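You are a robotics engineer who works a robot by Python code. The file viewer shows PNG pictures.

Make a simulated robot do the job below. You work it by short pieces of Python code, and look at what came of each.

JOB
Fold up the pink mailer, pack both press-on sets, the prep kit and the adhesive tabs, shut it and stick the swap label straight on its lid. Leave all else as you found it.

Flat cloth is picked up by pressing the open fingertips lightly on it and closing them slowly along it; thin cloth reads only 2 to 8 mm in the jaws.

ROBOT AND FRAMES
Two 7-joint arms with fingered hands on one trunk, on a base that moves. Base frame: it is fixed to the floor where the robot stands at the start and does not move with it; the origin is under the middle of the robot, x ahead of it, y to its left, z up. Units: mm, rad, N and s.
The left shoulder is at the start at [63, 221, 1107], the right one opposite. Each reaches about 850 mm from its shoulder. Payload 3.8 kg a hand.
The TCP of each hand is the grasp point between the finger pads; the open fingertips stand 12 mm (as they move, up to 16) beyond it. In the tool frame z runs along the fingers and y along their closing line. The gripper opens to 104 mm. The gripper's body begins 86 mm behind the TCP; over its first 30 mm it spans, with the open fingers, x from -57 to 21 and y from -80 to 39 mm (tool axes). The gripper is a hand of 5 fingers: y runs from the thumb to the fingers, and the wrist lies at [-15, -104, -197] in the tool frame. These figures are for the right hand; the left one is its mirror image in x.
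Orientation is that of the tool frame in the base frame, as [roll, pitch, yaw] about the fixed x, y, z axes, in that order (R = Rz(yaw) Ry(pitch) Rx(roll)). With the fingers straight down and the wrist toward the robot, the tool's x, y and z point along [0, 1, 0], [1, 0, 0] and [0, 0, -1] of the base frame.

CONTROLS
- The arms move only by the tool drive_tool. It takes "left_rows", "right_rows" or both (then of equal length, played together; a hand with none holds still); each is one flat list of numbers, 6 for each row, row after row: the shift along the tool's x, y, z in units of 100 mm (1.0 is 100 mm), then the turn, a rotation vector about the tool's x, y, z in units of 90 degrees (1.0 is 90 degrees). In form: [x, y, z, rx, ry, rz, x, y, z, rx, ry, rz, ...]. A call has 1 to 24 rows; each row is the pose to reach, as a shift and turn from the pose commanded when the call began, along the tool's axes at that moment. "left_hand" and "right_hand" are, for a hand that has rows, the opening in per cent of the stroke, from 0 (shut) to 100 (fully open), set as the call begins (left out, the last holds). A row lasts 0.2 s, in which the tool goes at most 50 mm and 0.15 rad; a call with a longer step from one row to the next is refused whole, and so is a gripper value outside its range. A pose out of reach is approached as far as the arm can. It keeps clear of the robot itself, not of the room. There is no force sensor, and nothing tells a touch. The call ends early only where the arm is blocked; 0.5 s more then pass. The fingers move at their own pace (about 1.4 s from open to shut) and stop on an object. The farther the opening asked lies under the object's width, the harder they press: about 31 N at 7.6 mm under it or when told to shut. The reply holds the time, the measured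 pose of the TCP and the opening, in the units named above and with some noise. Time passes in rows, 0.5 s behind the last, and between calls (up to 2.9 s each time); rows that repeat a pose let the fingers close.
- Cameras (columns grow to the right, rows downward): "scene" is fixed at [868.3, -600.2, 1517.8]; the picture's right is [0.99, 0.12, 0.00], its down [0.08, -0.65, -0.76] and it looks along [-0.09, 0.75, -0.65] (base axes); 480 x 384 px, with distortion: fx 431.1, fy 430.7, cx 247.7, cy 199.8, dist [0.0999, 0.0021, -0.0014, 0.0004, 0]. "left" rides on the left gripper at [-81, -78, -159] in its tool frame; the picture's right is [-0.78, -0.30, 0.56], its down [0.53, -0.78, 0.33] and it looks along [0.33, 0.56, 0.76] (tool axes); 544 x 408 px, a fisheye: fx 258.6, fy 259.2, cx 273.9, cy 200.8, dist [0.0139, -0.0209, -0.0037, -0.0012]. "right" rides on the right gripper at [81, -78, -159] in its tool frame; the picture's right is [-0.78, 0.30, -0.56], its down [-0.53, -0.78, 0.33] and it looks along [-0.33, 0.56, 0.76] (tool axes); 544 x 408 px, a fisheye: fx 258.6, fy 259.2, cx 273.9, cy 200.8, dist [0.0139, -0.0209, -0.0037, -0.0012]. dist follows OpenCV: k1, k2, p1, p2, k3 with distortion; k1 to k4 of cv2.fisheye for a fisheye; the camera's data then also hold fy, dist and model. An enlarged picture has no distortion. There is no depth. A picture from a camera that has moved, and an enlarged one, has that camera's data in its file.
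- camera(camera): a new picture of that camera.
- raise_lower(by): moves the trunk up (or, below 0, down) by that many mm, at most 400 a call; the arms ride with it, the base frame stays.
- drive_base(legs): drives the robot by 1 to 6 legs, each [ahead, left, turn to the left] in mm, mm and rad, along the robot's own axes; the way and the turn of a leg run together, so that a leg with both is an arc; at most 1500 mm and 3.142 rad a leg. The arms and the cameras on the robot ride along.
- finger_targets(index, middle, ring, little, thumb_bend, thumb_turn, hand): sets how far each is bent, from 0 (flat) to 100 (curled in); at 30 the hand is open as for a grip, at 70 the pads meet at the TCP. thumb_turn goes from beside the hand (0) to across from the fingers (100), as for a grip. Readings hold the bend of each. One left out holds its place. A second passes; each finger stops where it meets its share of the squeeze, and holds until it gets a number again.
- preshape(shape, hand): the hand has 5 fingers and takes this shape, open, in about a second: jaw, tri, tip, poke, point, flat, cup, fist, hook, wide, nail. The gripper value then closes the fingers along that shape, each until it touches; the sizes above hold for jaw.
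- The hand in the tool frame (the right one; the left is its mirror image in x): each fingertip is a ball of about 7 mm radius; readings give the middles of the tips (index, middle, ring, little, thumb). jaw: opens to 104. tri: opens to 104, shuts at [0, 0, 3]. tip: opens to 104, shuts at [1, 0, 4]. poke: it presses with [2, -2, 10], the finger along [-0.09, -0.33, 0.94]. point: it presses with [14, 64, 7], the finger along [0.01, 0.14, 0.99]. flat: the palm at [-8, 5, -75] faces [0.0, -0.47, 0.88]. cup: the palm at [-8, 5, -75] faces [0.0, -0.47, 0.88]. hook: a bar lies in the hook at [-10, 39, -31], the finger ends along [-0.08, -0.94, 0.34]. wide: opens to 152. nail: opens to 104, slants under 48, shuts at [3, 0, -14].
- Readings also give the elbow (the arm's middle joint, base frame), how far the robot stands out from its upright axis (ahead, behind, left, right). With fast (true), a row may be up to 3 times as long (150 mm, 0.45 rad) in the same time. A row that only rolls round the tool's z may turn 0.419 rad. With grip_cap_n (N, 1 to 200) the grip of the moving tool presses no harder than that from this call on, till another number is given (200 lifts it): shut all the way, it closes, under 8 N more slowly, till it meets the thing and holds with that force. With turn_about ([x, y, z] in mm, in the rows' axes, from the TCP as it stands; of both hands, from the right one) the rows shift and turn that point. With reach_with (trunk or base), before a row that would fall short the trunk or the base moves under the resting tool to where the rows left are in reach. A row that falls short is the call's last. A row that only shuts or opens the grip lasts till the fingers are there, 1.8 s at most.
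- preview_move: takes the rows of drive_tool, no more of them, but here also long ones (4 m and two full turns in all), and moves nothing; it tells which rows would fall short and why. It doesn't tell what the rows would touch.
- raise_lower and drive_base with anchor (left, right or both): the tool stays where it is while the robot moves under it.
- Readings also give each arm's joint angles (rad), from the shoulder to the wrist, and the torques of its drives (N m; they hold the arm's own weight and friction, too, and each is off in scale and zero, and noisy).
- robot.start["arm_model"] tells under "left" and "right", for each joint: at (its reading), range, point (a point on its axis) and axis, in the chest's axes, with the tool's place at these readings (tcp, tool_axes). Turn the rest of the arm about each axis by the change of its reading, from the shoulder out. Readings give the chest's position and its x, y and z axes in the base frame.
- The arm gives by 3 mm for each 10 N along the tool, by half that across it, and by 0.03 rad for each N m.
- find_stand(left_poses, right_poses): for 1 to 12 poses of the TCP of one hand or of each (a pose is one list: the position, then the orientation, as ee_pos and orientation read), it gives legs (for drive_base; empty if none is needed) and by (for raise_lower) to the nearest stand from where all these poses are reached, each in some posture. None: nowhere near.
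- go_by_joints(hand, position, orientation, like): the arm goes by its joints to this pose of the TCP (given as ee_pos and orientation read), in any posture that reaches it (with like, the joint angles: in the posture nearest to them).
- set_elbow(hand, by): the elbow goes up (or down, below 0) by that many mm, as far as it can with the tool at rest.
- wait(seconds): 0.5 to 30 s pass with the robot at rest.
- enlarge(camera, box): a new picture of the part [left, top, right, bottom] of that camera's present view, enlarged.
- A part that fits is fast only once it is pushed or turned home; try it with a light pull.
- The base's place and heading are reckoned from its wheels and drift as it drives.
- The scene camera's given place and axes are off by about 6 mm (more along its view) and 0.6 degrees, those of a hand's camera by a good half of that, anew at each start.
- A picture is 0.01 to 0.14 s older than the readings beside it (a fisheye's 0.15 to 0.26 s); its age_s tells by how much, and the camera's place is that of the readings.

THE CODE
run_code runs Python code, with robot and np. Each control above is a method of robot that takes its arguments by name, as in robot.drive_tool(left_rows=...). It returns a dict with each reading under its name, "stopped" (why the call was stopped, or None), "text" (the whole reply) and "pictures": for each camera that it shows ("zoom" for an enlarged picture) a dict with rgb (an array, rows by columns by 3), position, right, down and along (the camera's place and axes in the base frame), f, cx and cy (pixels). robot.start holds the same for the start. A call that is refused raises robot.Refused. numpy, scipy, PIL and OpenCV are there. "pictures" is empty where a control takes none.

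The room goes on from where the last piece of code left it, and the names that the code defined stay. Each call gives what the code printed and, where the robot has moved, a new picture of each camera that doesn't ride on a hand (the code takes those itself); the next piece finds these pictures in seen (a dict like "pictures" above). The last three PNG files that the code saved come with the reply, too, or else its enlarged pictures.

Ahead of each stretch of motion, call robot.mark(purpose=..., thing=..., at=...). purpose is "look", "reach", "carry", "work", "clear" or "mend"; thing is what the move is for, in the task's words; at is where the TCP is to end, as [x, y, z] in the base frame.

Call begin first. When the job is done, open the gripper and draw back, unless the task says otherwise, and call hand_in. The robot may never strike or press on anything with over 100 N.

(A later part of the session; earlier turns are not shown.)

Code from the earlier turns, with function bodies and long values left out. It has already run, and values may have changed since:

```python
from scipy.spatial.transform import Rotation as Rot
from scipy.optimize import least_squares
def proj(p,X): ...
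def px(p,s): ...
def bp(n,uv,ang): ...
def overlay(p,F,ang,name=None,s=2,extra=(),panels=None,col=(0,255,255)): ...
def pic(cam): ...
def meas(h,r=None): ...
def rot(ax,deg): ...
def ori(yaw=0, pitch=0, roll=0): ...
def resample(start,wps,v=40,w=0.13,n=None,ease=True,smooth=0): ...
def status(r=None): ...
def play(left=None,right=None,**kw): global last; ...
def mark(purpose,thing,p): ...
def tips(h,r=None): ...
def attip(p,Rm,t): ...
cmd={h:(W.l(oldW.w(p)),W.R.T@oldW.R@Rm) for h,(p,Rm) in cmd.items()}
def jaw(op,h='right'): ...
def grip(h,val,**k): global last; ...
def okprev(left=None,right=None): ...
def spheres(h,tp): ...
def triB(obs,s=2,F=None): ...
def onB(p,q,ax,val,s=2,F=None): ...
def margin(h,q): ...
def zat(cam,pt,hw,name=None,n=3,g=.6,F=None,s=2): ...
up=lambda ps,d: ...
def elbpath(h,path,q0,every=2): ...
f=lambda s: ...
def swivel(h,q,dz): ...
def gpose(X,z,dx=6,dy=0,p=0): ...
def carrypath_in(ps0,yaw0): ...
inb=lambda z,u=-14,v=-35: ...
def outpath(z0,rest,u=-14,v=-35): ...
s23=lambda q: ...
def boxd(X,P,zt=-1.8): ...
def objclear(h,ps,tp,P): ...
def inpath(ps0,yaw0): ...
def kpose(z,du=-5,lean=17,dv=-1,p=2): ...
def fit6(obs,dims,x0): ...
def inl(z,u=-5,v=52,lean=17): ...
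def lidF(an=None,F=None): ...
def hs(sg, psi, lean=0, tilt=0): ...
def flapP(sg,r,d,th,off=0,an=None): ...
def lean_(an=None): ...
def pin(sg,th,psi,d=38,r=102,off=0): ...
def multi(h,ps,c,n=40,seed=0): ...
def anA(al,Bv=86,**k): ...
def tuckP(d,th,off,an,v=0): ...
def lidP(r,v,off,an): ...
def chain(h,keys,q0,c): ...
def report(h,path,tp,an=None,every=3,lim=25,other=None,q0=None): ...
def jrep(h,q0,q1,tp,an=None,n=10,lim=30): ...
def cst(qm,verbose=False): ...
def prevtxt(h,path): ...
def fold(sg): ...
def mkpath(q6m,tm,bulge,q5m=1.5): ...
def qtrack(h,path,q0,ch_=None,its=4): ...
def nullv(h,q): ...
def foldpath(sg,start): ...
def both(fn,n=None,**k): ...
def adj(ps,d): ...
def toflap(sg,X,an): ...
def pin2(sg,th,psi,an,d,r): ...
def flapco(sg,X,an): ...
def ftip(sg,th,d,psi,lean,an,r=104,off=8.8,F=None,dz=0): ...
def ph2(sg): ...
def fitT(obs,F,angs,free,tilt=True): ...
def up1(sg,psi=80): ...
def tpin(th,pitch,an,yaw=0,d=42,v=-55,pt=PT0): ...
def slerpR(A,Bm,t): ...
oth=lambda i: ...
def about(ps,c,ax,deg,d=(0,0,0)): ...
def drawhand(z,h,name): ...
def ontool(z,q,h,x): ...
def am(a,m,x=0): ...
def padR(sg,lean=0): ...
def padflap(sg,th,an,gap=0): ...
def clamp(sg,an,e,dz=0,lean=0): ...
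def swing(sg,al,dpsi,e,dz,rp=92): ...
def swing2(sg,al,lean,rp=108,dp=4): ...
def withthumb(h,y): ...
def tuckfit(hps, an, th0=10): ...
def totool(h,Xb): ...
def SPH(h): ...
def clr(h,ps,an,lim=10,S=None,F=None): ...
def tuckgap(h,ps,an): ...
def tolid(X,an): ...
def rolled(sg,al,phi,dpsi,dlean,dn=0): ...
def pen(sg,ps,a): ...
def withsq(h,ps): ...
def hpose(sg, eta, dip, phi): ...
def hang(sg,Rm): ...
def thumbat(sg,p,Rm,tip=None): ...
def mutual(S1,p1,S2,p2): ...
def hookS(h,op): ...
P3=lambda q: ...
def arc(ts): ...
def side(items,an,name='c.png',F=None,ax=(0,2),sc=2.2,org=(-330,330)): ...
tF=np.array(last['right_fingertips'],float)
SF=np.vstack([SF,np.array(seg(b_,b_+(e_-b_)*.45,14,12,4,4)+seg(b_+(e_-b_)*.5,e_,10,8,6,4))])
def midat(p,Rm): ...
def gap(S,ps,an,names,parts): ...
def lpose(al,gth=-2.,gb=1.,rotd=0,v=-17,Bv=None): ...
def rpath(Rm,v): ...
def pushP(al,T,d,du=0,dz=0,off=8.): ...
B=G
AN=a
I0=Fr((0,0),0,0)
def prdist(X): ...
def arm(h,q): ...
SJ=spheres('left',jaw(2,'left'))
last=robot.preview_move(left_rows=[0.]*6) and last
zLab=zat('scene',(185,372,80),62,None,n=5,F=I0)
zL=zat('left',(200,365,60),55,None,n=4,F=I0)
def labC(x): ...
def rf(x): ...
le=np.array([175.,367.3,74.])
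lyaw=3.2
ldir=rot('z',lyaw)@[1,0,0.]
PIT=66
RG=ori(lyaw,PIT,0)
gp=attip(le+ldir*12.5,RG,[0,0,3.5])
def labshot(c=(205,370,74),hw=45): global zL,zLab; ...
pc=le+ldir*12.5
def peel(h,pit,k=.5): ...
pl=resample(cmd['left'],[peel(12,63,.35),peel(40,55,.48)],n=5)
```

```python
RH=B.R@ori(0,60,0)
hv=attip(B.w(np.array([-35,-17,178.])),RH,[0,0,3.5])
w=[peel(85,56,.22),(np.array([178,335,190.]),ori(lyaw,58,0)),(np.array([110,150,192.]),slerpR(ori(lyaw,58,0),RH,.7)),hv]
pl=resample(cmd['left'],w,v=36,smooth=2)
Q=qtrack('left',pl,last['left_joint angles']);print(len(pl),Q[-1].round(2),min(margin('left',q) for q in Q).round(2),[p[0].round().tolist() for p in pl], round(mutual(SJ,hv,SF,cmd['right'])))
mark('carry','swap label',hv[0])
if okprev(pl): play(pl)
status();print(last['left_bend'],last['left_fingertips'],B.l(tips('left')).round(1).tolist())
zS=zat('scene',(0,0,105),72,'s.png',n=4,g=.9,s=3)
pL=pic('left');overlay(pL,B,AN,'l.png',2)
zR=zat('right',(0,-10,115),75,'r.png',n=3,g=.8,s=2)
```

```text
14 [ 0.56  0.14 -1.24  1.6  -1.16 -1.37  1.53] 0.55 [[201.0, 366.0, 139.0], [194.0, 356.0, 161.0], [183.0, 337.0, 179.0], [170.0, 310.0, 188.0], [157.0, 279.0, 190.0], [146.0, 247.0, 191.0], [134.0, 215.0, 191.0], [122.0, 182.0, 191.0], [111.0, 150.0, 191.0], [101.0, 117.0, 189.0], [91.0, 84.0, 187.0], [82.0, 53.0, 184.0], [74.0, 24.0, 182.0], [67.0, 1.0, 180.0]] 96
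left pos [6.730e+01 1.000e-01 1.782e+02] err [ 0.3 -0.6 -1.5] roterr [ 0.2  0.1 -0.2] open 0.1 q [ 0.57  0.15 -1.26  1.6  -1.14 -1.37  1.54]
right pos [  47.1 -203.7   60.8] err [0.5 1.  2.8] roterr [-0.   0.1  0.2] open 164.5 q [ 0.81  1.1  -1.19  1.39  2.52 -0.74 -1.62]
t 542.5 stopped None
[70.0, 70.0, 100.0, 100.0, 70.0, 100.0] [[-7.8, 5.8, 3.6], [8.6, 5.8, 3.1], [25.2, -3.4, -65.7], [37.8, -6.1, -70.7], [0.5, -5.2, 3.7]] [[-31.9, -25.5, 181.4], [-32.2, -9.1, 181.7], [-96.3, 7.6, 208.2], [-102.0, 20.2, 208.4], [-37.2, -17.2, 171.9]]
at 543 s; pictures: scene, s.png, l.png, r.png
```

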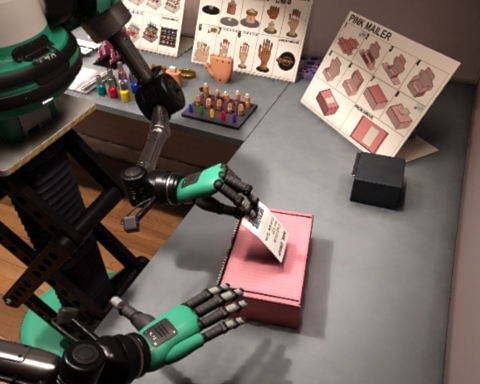

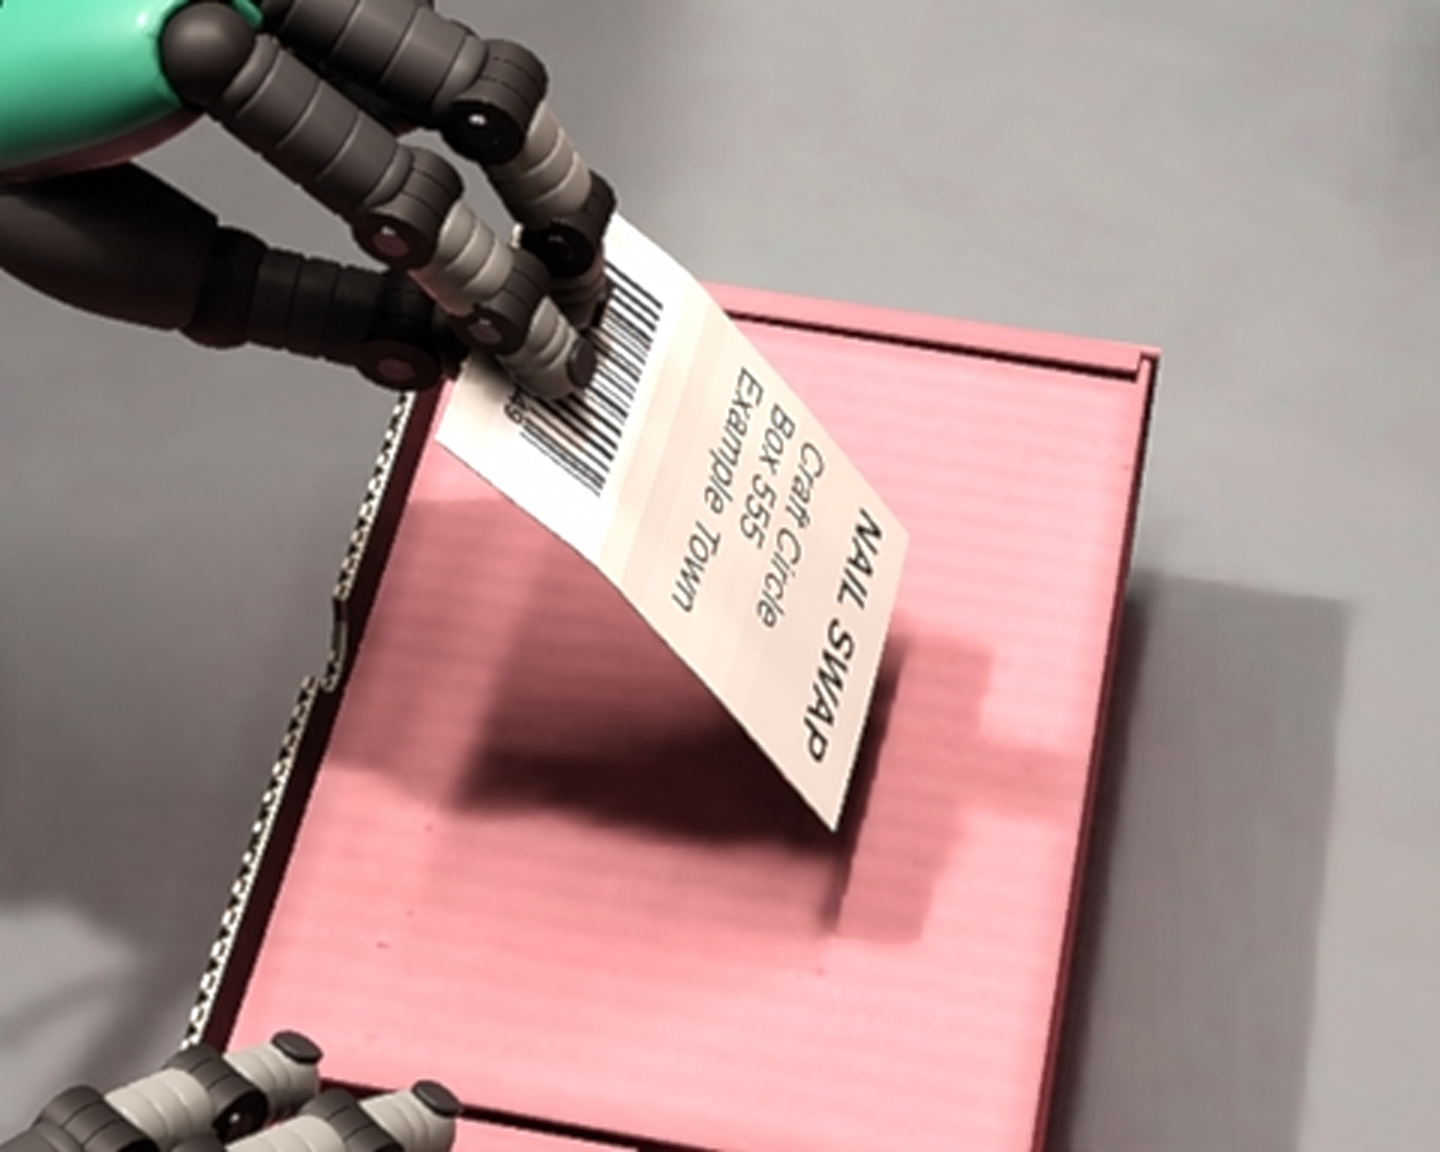

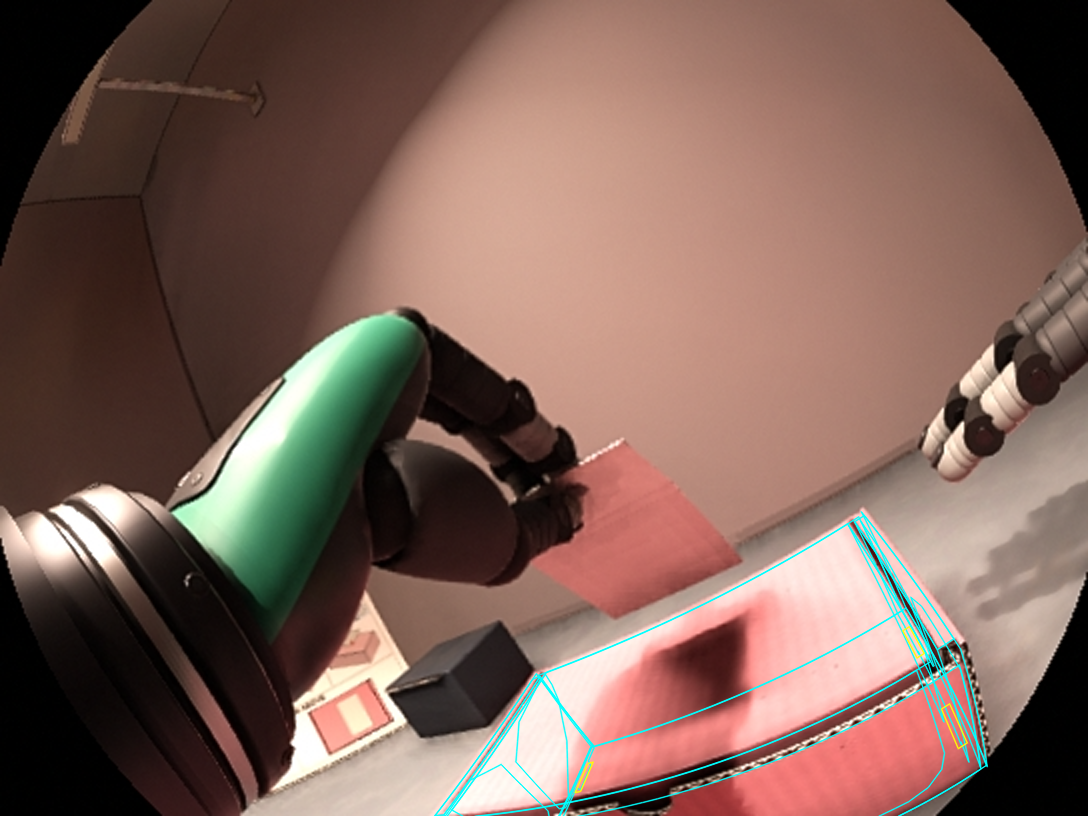

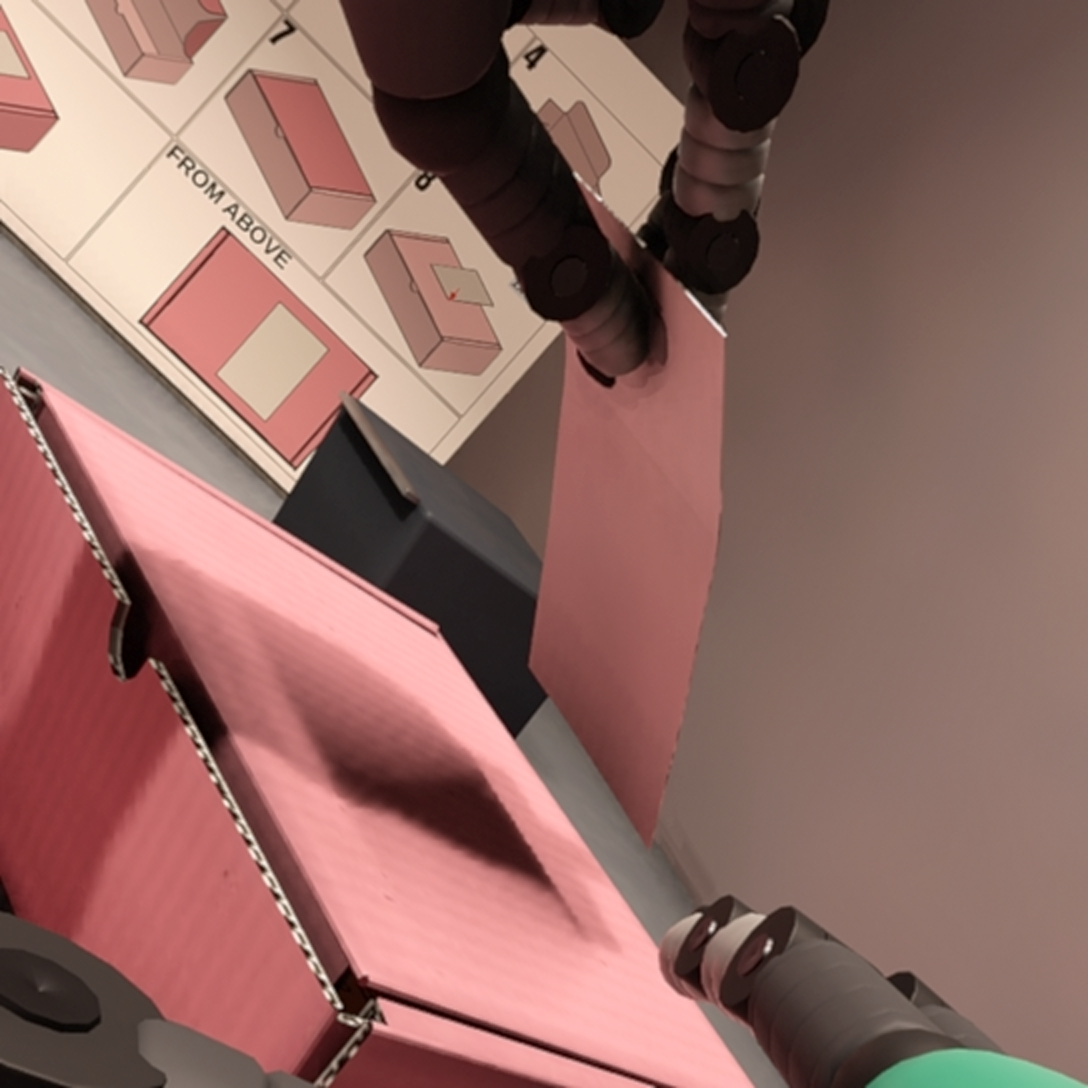

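```python
zB=zat('scene',(0,0,70),68,'s.png',n=4,g=.9,s=3)
zL=zat('left',(10,-17,110),100,'l.png',n=3,g=.8,s=2)
```

```text
at 543 s; pictures: s.png, l.png
```

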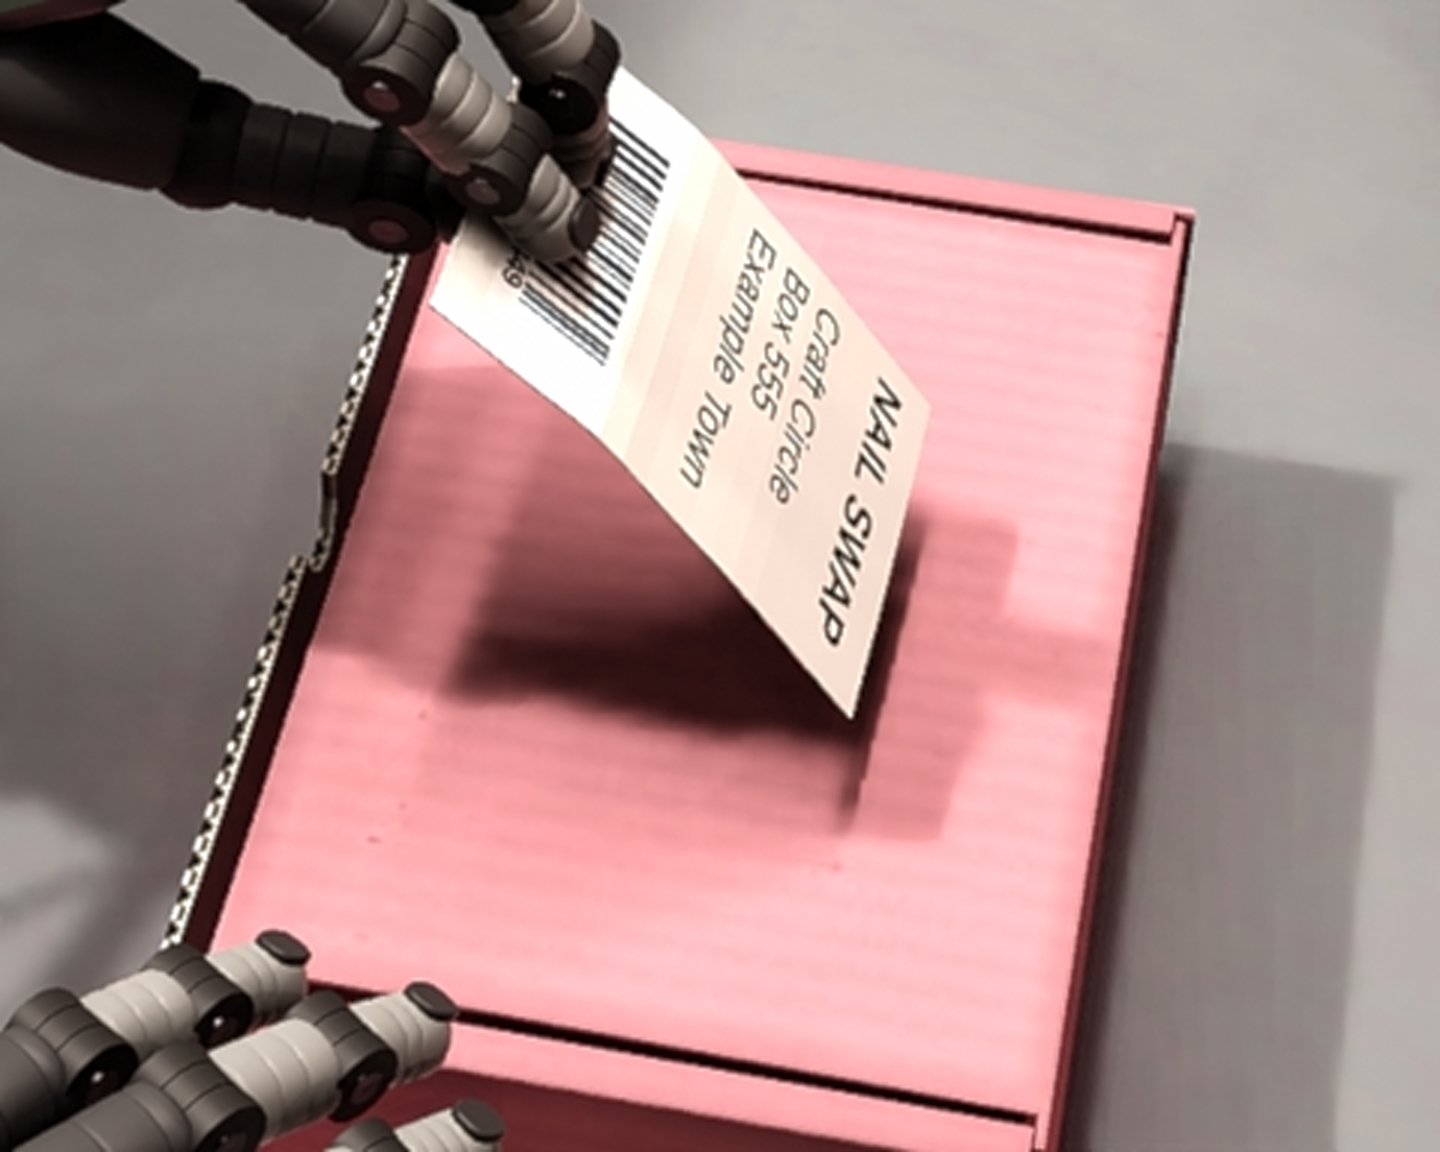

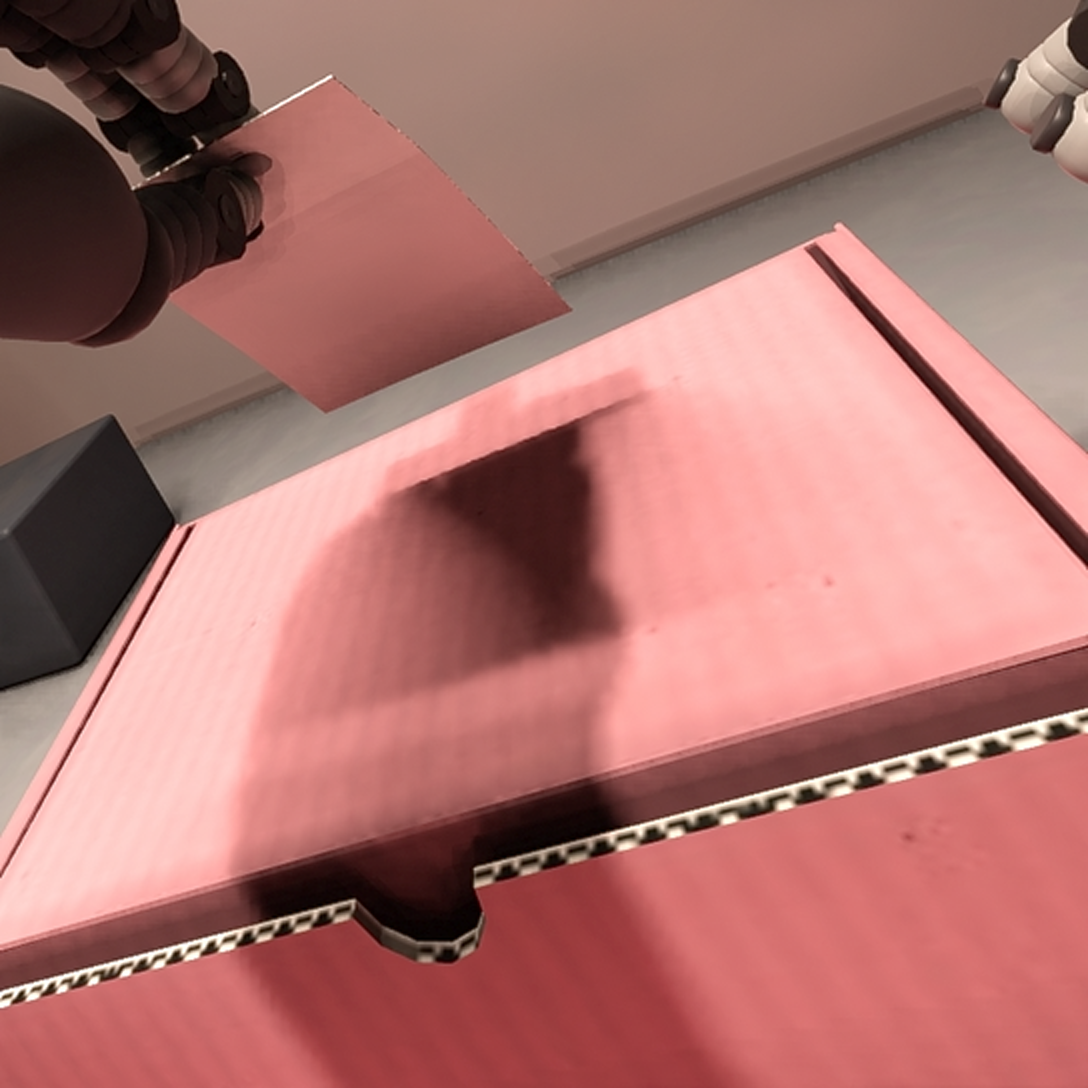

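```python
LW,LL=39.,116.5
def lab3(x):
    # near-edge middle, yaw, roll, three slopes (deg, down), in the box frame -> 4 cross lines x (left,right)
    R0=rot('z',x[3])@rot('x',x[4]);p=np.array(x[:3]);o=[p]
    for a in x[5:8]: p=p+R0@np.array([np.cos(np.radians(a)),0,-np.sin(np.radians(a))])*LL/3;o.append(p)
    return np.array([[q+R0[:,1]*LW,q-R0[:,1]*LW] for q in o])
def camfix(p,x):
    q=dict(p);Rr=Rot.from_rotvec(np.radians(x[3:6])).as_matrix();q['position']=p['position']+x[:3]
    for k in ('right','down','along'): q[k]=Rr@np.array(p[k])
    return q
lb=lambda s:bp('lid',(148.3,108*s,-1.8),AN);lf=lambda s:bp('lid',(292.3,108*s,-1.8),AN);ob_=lambda s:bp('oL' if s>0 else 'oR',(75.5,192.4*s,-1.8),AN);of_=lambda s:bp('oL' if s>0 else 'oR',(-75.5,192.4*s,-1.8),AN);notch=bp('F',(-147.5,0,-.9),AN)
OB={'s':(zB,3,[((0,1),(429,303)),((0,0),(511,80)),((3,1),(851,719)),((3,0),(932,407))],[(lb(1),(1174,243)),(ob_(1),(1196,209)),(lb(-1),(1038,1113)),(notch,(314,513))]),
'r':(zR,2,[((0,1),(726,334)),((0,0),(574,171)),((3,1),(650,848)),((3,0),(529,665))],[(lf(-1),(361,978)),(lb(1),(440,632)),(of_(1),(19,369)),(of_(-1),(372,1030)),(notch,(141,632))]),
'l':(zL,2,[((0,1),(333,75)),((3,1),(572,310)),((3,0),(326,413))],[(lb(-1),(806,247)),(ob_(-1),(839,223)),(lb(1),(196,525)),(ob_(1),(175,523)),(notch,(413,892))])}
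def fitlab(OB,x0,verbose=True):
    ks=list(OB)
    def rf(x):
        C=lab3(x);o=[]
        for i,k in enumerate(ks):
            p,s,ls,bs=OB[k];c=x[8+6*i:14+6*i];p=camfix(p,c)
            for X,q in [(C[j],q) for j,q in ls]+bs:
                Xw=B.w(np.array(X)[None]);o+=list((proj(p,Xw)[0]-px(q,s))*np.linalg.norm(Xw-p['position'])/p['f'])
        return np.r_[o,np.concatenate([x[8+6*i:14+6*i]*[.15,.15,.15,.8,.8,.8] for i in range(len(ks))]),(x[6]-x[7])*.03]
    so=least_squares(rf,np.r_[x0,np.zeros(6*len(ks))]);x=so.x
    print('label',x[:8].round(1),'cams',x[8:].reshape(-1,6).round(1).tolist());print('res',np.linalg.norm(so.fun[:-1-6*len(ks)].reshape(-1,2),axis=1).round(1))
    print(lab3(x).round(1).tolist());return x
xl=fitlab(OB,[-45,-17,185,0,0,30,48,50])
```

```text
label [-43.7 -14.2 187.3  -2.    0.9  25.6  59.8  59.8] cams [[14.7, 4.2, 8.6, -0.6, 1.3, -0.0], [-4.3, -1.9, 0.9, -0.1, -0.5, -0.4], [-2.4, -0.7, -1.3, 0.1, -0.4, 0.1]]
res [ 4.5 10.7  1.7  1.8  1.2  0.9  1.2  3.5  3.2  5.3  1.4  0.1  1.3  2.2
  1.9  0.5  1.1  0.7  2.1  0.4  2.4  1.7  2.4  2.4  1.1]
[[[-42.4, 24.8, 187.9], [-45.0, -53.2, 186.6]], [[-7.3, 23.8, 171.1], [-10.0, -54.1, 169.9]], [[12.2, 23.7, 137.6], [9.6, -54.3, 136.3]], [[31.8, 23.6, 104.0], [29.1, -54.4, 102.8]]]
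at 543 s; pictures: none, as the robot has not moved
```

```python
OB['s'][2].pop(1);OB['s'][2].extend([((1,1),(603,440)),((1,0),(700,131))])
xl=fitlab(OB,[-45,-17,185,0,0,30,48,50])
print(B.l(meas('left')[0][None]), np.degrees(Rot.from_matrix(B.R.T@meas('left')[1]@ori(0,60,0).T).as_rotvec()))
```

```text
label [-41.4 -12.4 189.2  -3.5   1.5  45.   35.3  69.8] cams [[5.8, 5.4, -1.9, -0.1, 0.4, 0.2], [-5.8, -3.3, 3.2, -0.2, -0.2, -0.6], [-3.0, 0.4, -0.5, -0.0, -0.4, -0.1]]
res [1.6 1.1 0.8 1.1 1.4 0.7 0.1 0.6 1.2 2.2 3.4 1.  0.3 1.1 1.5 1.  0.3 0.6
 0.9 1.  0.8 2.4 1.8 2.5 2.3 0.8]
[[[-39.0, 26.5, 190.2], [-43.7, -51.3, 188.2]], [[-11.6, 25.5, 162.8], [-16.3, -52.3, 160.7]], [[20.1, 24.2, 140.4], [15.4, -53.6, 138.3]], [[33.5, 24.4, 103.9], [28.8, -53.5, 101.9]]]
[[-37.84882672 -17.67724604 178.21198332]] [ 0.17194208  0.03438582 -0.181419  ]
at 543 s; pictures: none, as the robot has not moved
```

```python
def fixB(p,s,bs,w=(.15,.15,.15,.8,.8,.8)):
    def rf(c):
        q=camfix(p,c);o=[]
        for X,u in bs:
            Xw=B.w(np.array(X)[None]);o+=list((proj(q,Xw)[0]-px(u,s))*np.linalg.norm(Xw-q['position'])/q['f'])
        return np.r_[o,c*np.array(w)]
    so=least_squares(rf,np.zeros(6));print('cam',so.x.round(1),np.linalg.norm(so.fun[:-6].reshape(-1,2),axis=1).round(1));return camfix(p,so.x)
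CF={k:fixB(OB[k][0],OB[k][1],OB[k][3]) for k in OB}
tri={}
for j in [(0,1),(3,1),(3,0)]:
    o=[(CF[k],(np.array(q)+.5)/OB[k][1]*2-.5) for k in OB for jj,q in OB[k][2] if jj==j];tri[j],r=triB(o);print(j,tri[j],r)
d=tri[(3,0)]-tri[(3,1)];print('far edge',d,np.linalg.norm(d).round(1),'yaw',np.degrees(-np.arctan2(d[0],d[1])).round(1),'roll',np.degrees(np.arctan2(d[2],d[1])).round(1))
d=tri[(3,1)]-tri[(0,1)];print('right side',d,np.degrees(np.arctan2(d[1],d[0])).round(1))
for z in (101,103,105): 
    a_,b_=onB(CF['s'],(851,719),2,z,3),onB(CF['s'],(932,407),2,z,3);print(z,a_,b_,np.degrees(-np.arctan2((b_-a_)[0],(b_-a_)[1])).round(1))
```

```text
cam [-0.1  4.   0.8 -0.1 -0.2  0.3] [0.2 0.5 0.6 0.3]
cam [-5.9 -3.6  4.9 -0.3  0.1 -0.7] [0.8 0.6 0.3 0.2 1. ]
cam [-2.9  1.1 -2.  -0.  -0.5 -0.1] [2.1 1.8 2.5 2.2 0.3]
(0, 1) [-46.3 -52.4 187.7] [0.3 1.4 1.2]
(3, 1) [ 29.5 -52.8 101.9] [0.4 1.1 0.9]
(3, 0) [ 32.6  23.7 103.7] [0.3 0.8 0.6]
far edge [ 3.1 76.5  1.8] 76.6 yaw -2.3 roll 1.3
right side [ 75.8  -0.4 -85.8] -0.3
101 [ 29.1 -52.  101. ] [ 32.1  26.5 101. ] -2.2
103 [ 29.2 -53.7 103. ] [ 32.3  24.5 103. ] -2.3
105 [ 29.4 -55.4 105. ] [ 32.4  22.6 105. ] -2.2
at 543 s; pictures: none, as the robot has not moved
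```

```python
E=(tri[(3,0)]+tri[(3,1)])/2;print(E)
ml=meas('left');Ew=B.w(E);Et=ml[1].T@(Ew-ml[0])      # far edge in the tool frame
Rn=B.R@rot('z',2.3)@rot('x',-1.3)@B.R.T@ml[1]
nx=attip(B.w(np.array([57,-17.5,75.6+6])),Rn,Et)
pl=resample(cmd['left'],[nx],n=3)
mark('carry','swap label',nx[0])
if okprev(pl): play(pl)
status()
zB=zat('scene',(0,0,70),68,'s.png',n=4,g=.9,s=3)
zL=zat('left',(30,-17,90),100,'l.png',n=3,g=.8,s=2)
zR=zat('right',(0,-10,100),75,'r.png',n=3,g=.8,s=2)
```

```text
[ 31.05 -14.55 102.8 ]
left pos [ 93.6   0.9 156.5] err [-0.1  0.6 -0.6] roterr [-0.1 -0.1  0.2] open 0.1 q [ 0.59  0.08 -1.24  1.42 -1.17 -1.36  1.65]
right pos [  47.3 -203.9   60.4] err [0.7 0.8 2.4] roterr [-0.   0.1  0.2] open 164.6 q [ 0.8   1.1  -1.19  1.39  2.52 -0.74 -1.62]
t 543.5 stopped None
at 544 s; pictures: scene, s.png, l.png, r.png
```

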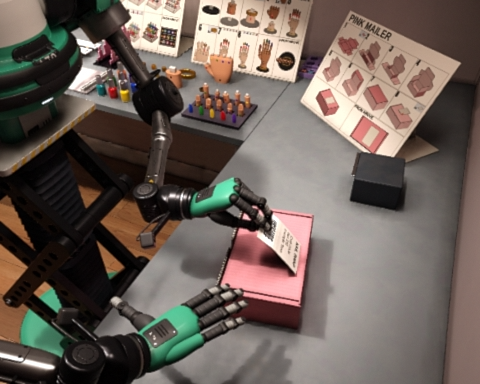

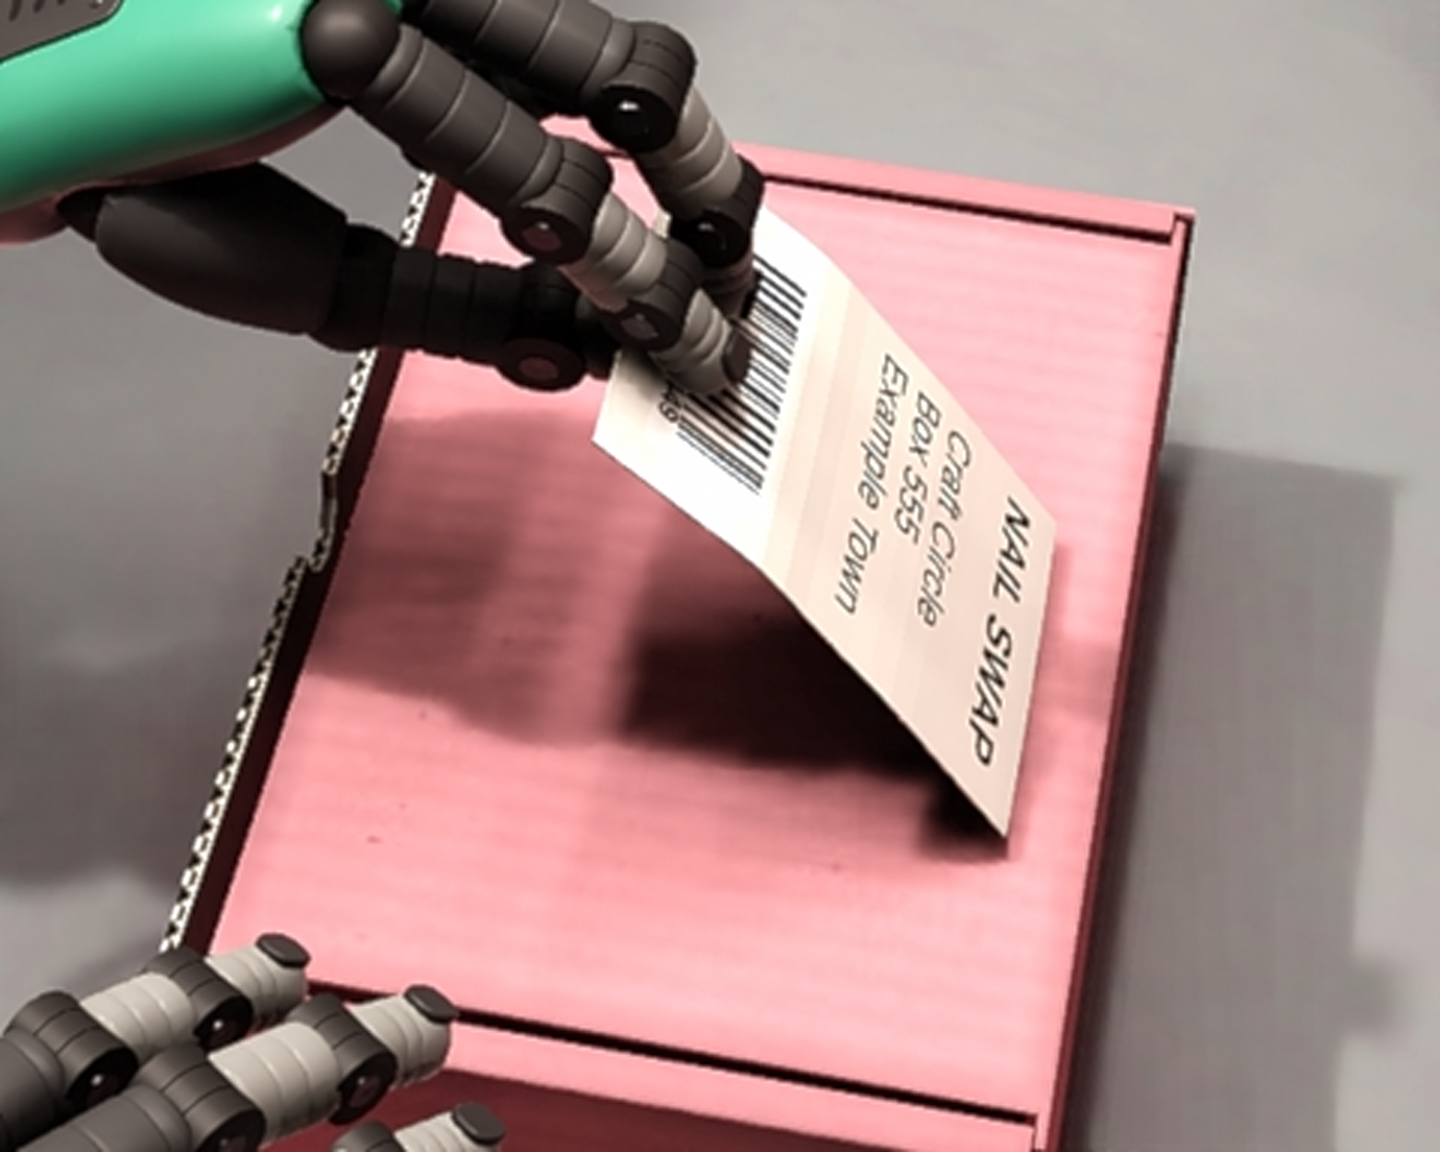

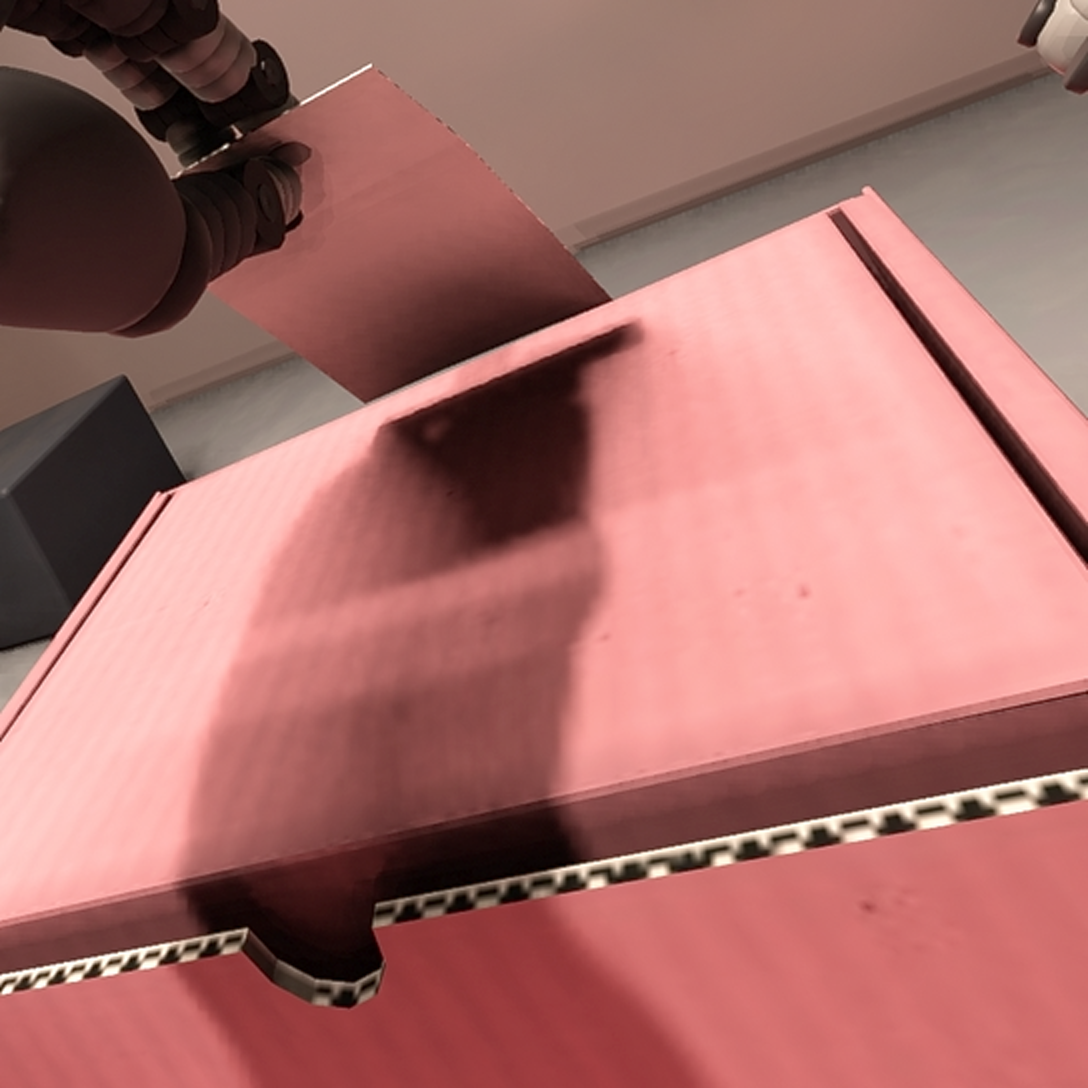

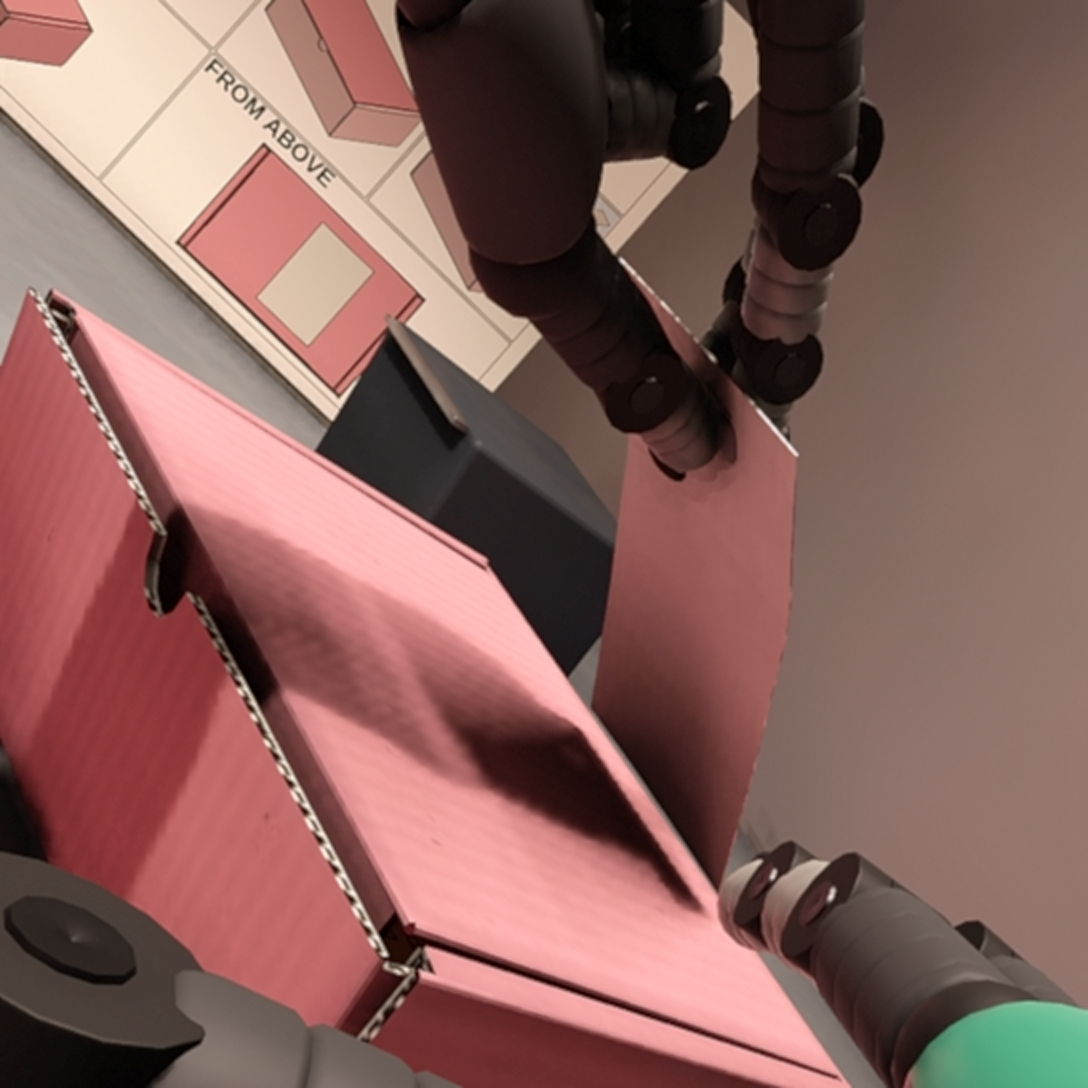

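```python
cS=fixB(zB,3,OB['s'][3])
a_,b_=onB(cS,(1007,840),2,81.6,3),onB(cS,(1058,525),2,81.6,3);print(a_,b_,np.degrees(-np.arctan2((b_-a_)[0],(b_-a_)[1])).round(1))
Rn=cmd['left'][1];P0=B.l((cmd['left'][0]+Rn@[0,0,3.5])[None])[0];print('pinch',P0)
P1=P0+[0,0,-6.];Ec=np.array([57,P0[1],75.6]);d=Ec-P1;rad=np.hypot(d[0],d[2]);el=np.degrees(np.arctan2(-d[2],d[0]));print(rad,el)
def lay(e,r,dp=0): return attip(B.w(Ec+r*np.array([-np.cos(np.radians(e)),0,np.sin(np.radians(e))])),B.R@rot('y',dp)@B.R.T@Rn,[0,0,3.5])
w=[lay(el,rad),lay(40,rad+1.5),lay(30,rad+2,0),lay(22,rad+2,2),lay(15.5,rad+1.5,4)]
pl=resample(cmd['left'],w,v=11,smooth=0)
ST=spheres('left',np.array(last['left_fingertips']))
for p in pl: print(B.l((p[0]+p[1]@[0,0,3.5])[None])[0].round(1),clr('left',p,AN,12,ST))
RW=B.R.T@cmd['right'][1]
hr=midat([39,-8,98],RW)
pr=resample(cmd['right'],[midat([10,-85,112],RW),hr],n=6,smooth=1);pr=[cmd['right']]*(len(pl)-5)+pr
pl2=pl+[pl[-1]]*(len(pr)-len(pl))
print([round(mutual(SF,a,ST,b)) for a,b in zip(pr,pl2)],B.l(tF@hr[1].T+hr[0]).round().tolist(),okprev(pl2,pr))
```

```text
cam [-0.1  4.   0.8 -0.1 -0.2  0.3] [0.2 0.5 0.6 0.3]
[ 58.9 -56.9  81.6] [58.4 20.  81.6] 0.4
pinch [ -8.75715374 -21.60188581 155.31224596]
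98.78005097874062 48.26451455704184
[ -8.8 -21.6 149.6] 
[-16.5 -21.6 142.9] 
[-23.4 -21.6 135.3] 
[-29.6 -21.6 126.9] 
[-34.3 -21.6 117.7] 
[-38.  -21.6 107.9] 
[-39.6 -21.6 102.4] lid/thu:8 T/thu:10
[76, 72, 53, 33, 25, 23, 17, 10] [[14.0, -4.0, 98.0], [39.0, -8.0, 98.0], [52.0, -29.0, 98.0], [55.0, -63.0, 102.0], [-90.0, -40.0, 66.0]] True
at 544 s; pictures: scene
```

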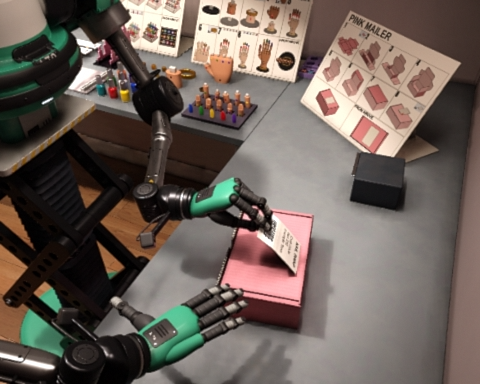

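```python
tF=np.array(last['right_fingertips'],float)
Ec=np.array([55.6,P0[1]+.5,75.6])
w=[lay(el,rad),lay(40,rad+1.5),lay(30,rad+2.5,0),lay(22,rad+3,2),lay(14.5,rad+3,4)]
pl=resample(cmd['left'],w,v=11,smooth=0)
print(B.l((pl[-1][0]+pl[-1][1]@[0,0,3.5])[None])[0].round(1),clr('left',pl[-1],AN,12,ST))
for eta in (54,60,66):
    RW=B.R.T@hpose(-1,eta,17,90);hr=midat([39,-8,84],RW)
    print(eta,[round(mutual(SF,hr,ST,adj(pl[-1],B.R@np.array(d)))) for d in ([0,0,0],[-25,0,0],[-60,20,20])],B.l(tF@hr[1].T+hr[0]).round().tolist(),clr('right',hr,AN,8,SF),qtrack('right',resample(cmd['right'],[hr]),last['right_joint angles'])[-1].round(2))
```

```text
[-42.9 -21.1 101.1] lid/thu:6 T/thu:8 F/thu:11
54 [12, 28, 53] [[13.0, -4.0, 85.0], [39.0, -8.0, 84.0], [50.0, -29.0, 85.0], [54.0, -62.0, 88.0], [-153.0, -69.0, 88.0]] lid/rin:1 lid/mid:3 lid/lit:5 lid/ind:7 [ 0.92  0.75 -1.34  1.27  2.34 -0.5  -1.43]
60 [18, 40, 71] [[13.0, -7.0, 85.0], [39.0, -8.0, 84.0], [53.0, -27.0, 85.0], [60.0, -60.0, 88.0], [-145.0, -89.0, 88.0]] lid/rin:1 lid/mid:3 lid/lit:5 lid/ind:7 sR/thu:8 [ 0.94  0.68 -1.3   1.12  2.37 -0.68 -1.54]
66 [24, 47, 90] [[13.0, -9.0, 85.0], [39.0, -8.0, 84.0], [55.0, -26.0, 85.0], [65.0, -58.0, 88.0], [-136.0, -108.0, 88.0]] lid/rin:1 lid/mid:3 lid/lit:5 lid/ind:7 B/lit:8 [ 0.98  0.59 -1.28  0.94  2.38 -0.87 -1.64]
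at 544 s; pictures: none, as the robot has not moved
```

```python
RW=B.R.T@hpose(-1,60,22,90);hr=midat([38,-6,99],RW)
pr=resample(cmd['right'],[midat([12,-85,113],slerpR(B.R.T@cmd['right'][1],RW,.6)),hr],n=6,smooth=1);pr=[cmd['right']]*(len(pl)-4)+pr
pl2=pl+[pl[-1]]*(len(pr)-len(pl))
print([round(mutual(SF,a,ST,b)) for a,b in zip(pr,pl2)],clr('right',midat([38,-6,80],RW),AN,10,SF))
mark('carry','swap label',pl[-1][0])
if okprev(pl2,pr): play(pl2,pr)
status()
def shots():
    global zB,zL,zR
    zB=zat('scene',(0,0,70),68,'s.png',n=4,g=.9,s=3)
    zL=zat('left',(0,-30,80),120,'l.png',n=2,g=.8,s=2)
    zR=zat('right',(-10,-17,80),90,'r.png',n=2,g=.8,s=2)
shots()
```

```text
[76, 72, 69, 54, 42, 37, 28, 22, 18] lid/rin:-2 lid/mid:-2 lid/ind:4 lid/lit:4
left pos [ 59.5  -4.1 103.8] err [-0.5  0.6  0.8] roterr [0.1 0.2 0.3] open 0.1 q [ 0.52  0.07 -1.29  1.38 -1.17 -1.39  1.7 ]
right pos [ 96.4 -62.6  50.1] err [ 0.3 -1.5  3. ] roterr [-0.2  0.2  0.2] open 164.6 q [ 1.03  0.74 -1.36  1.24  2.2  -0.67 -1.3 ]
t 545.9 stopped None
at 546 s; pictures: scene, s.png, l.png, r.png
```

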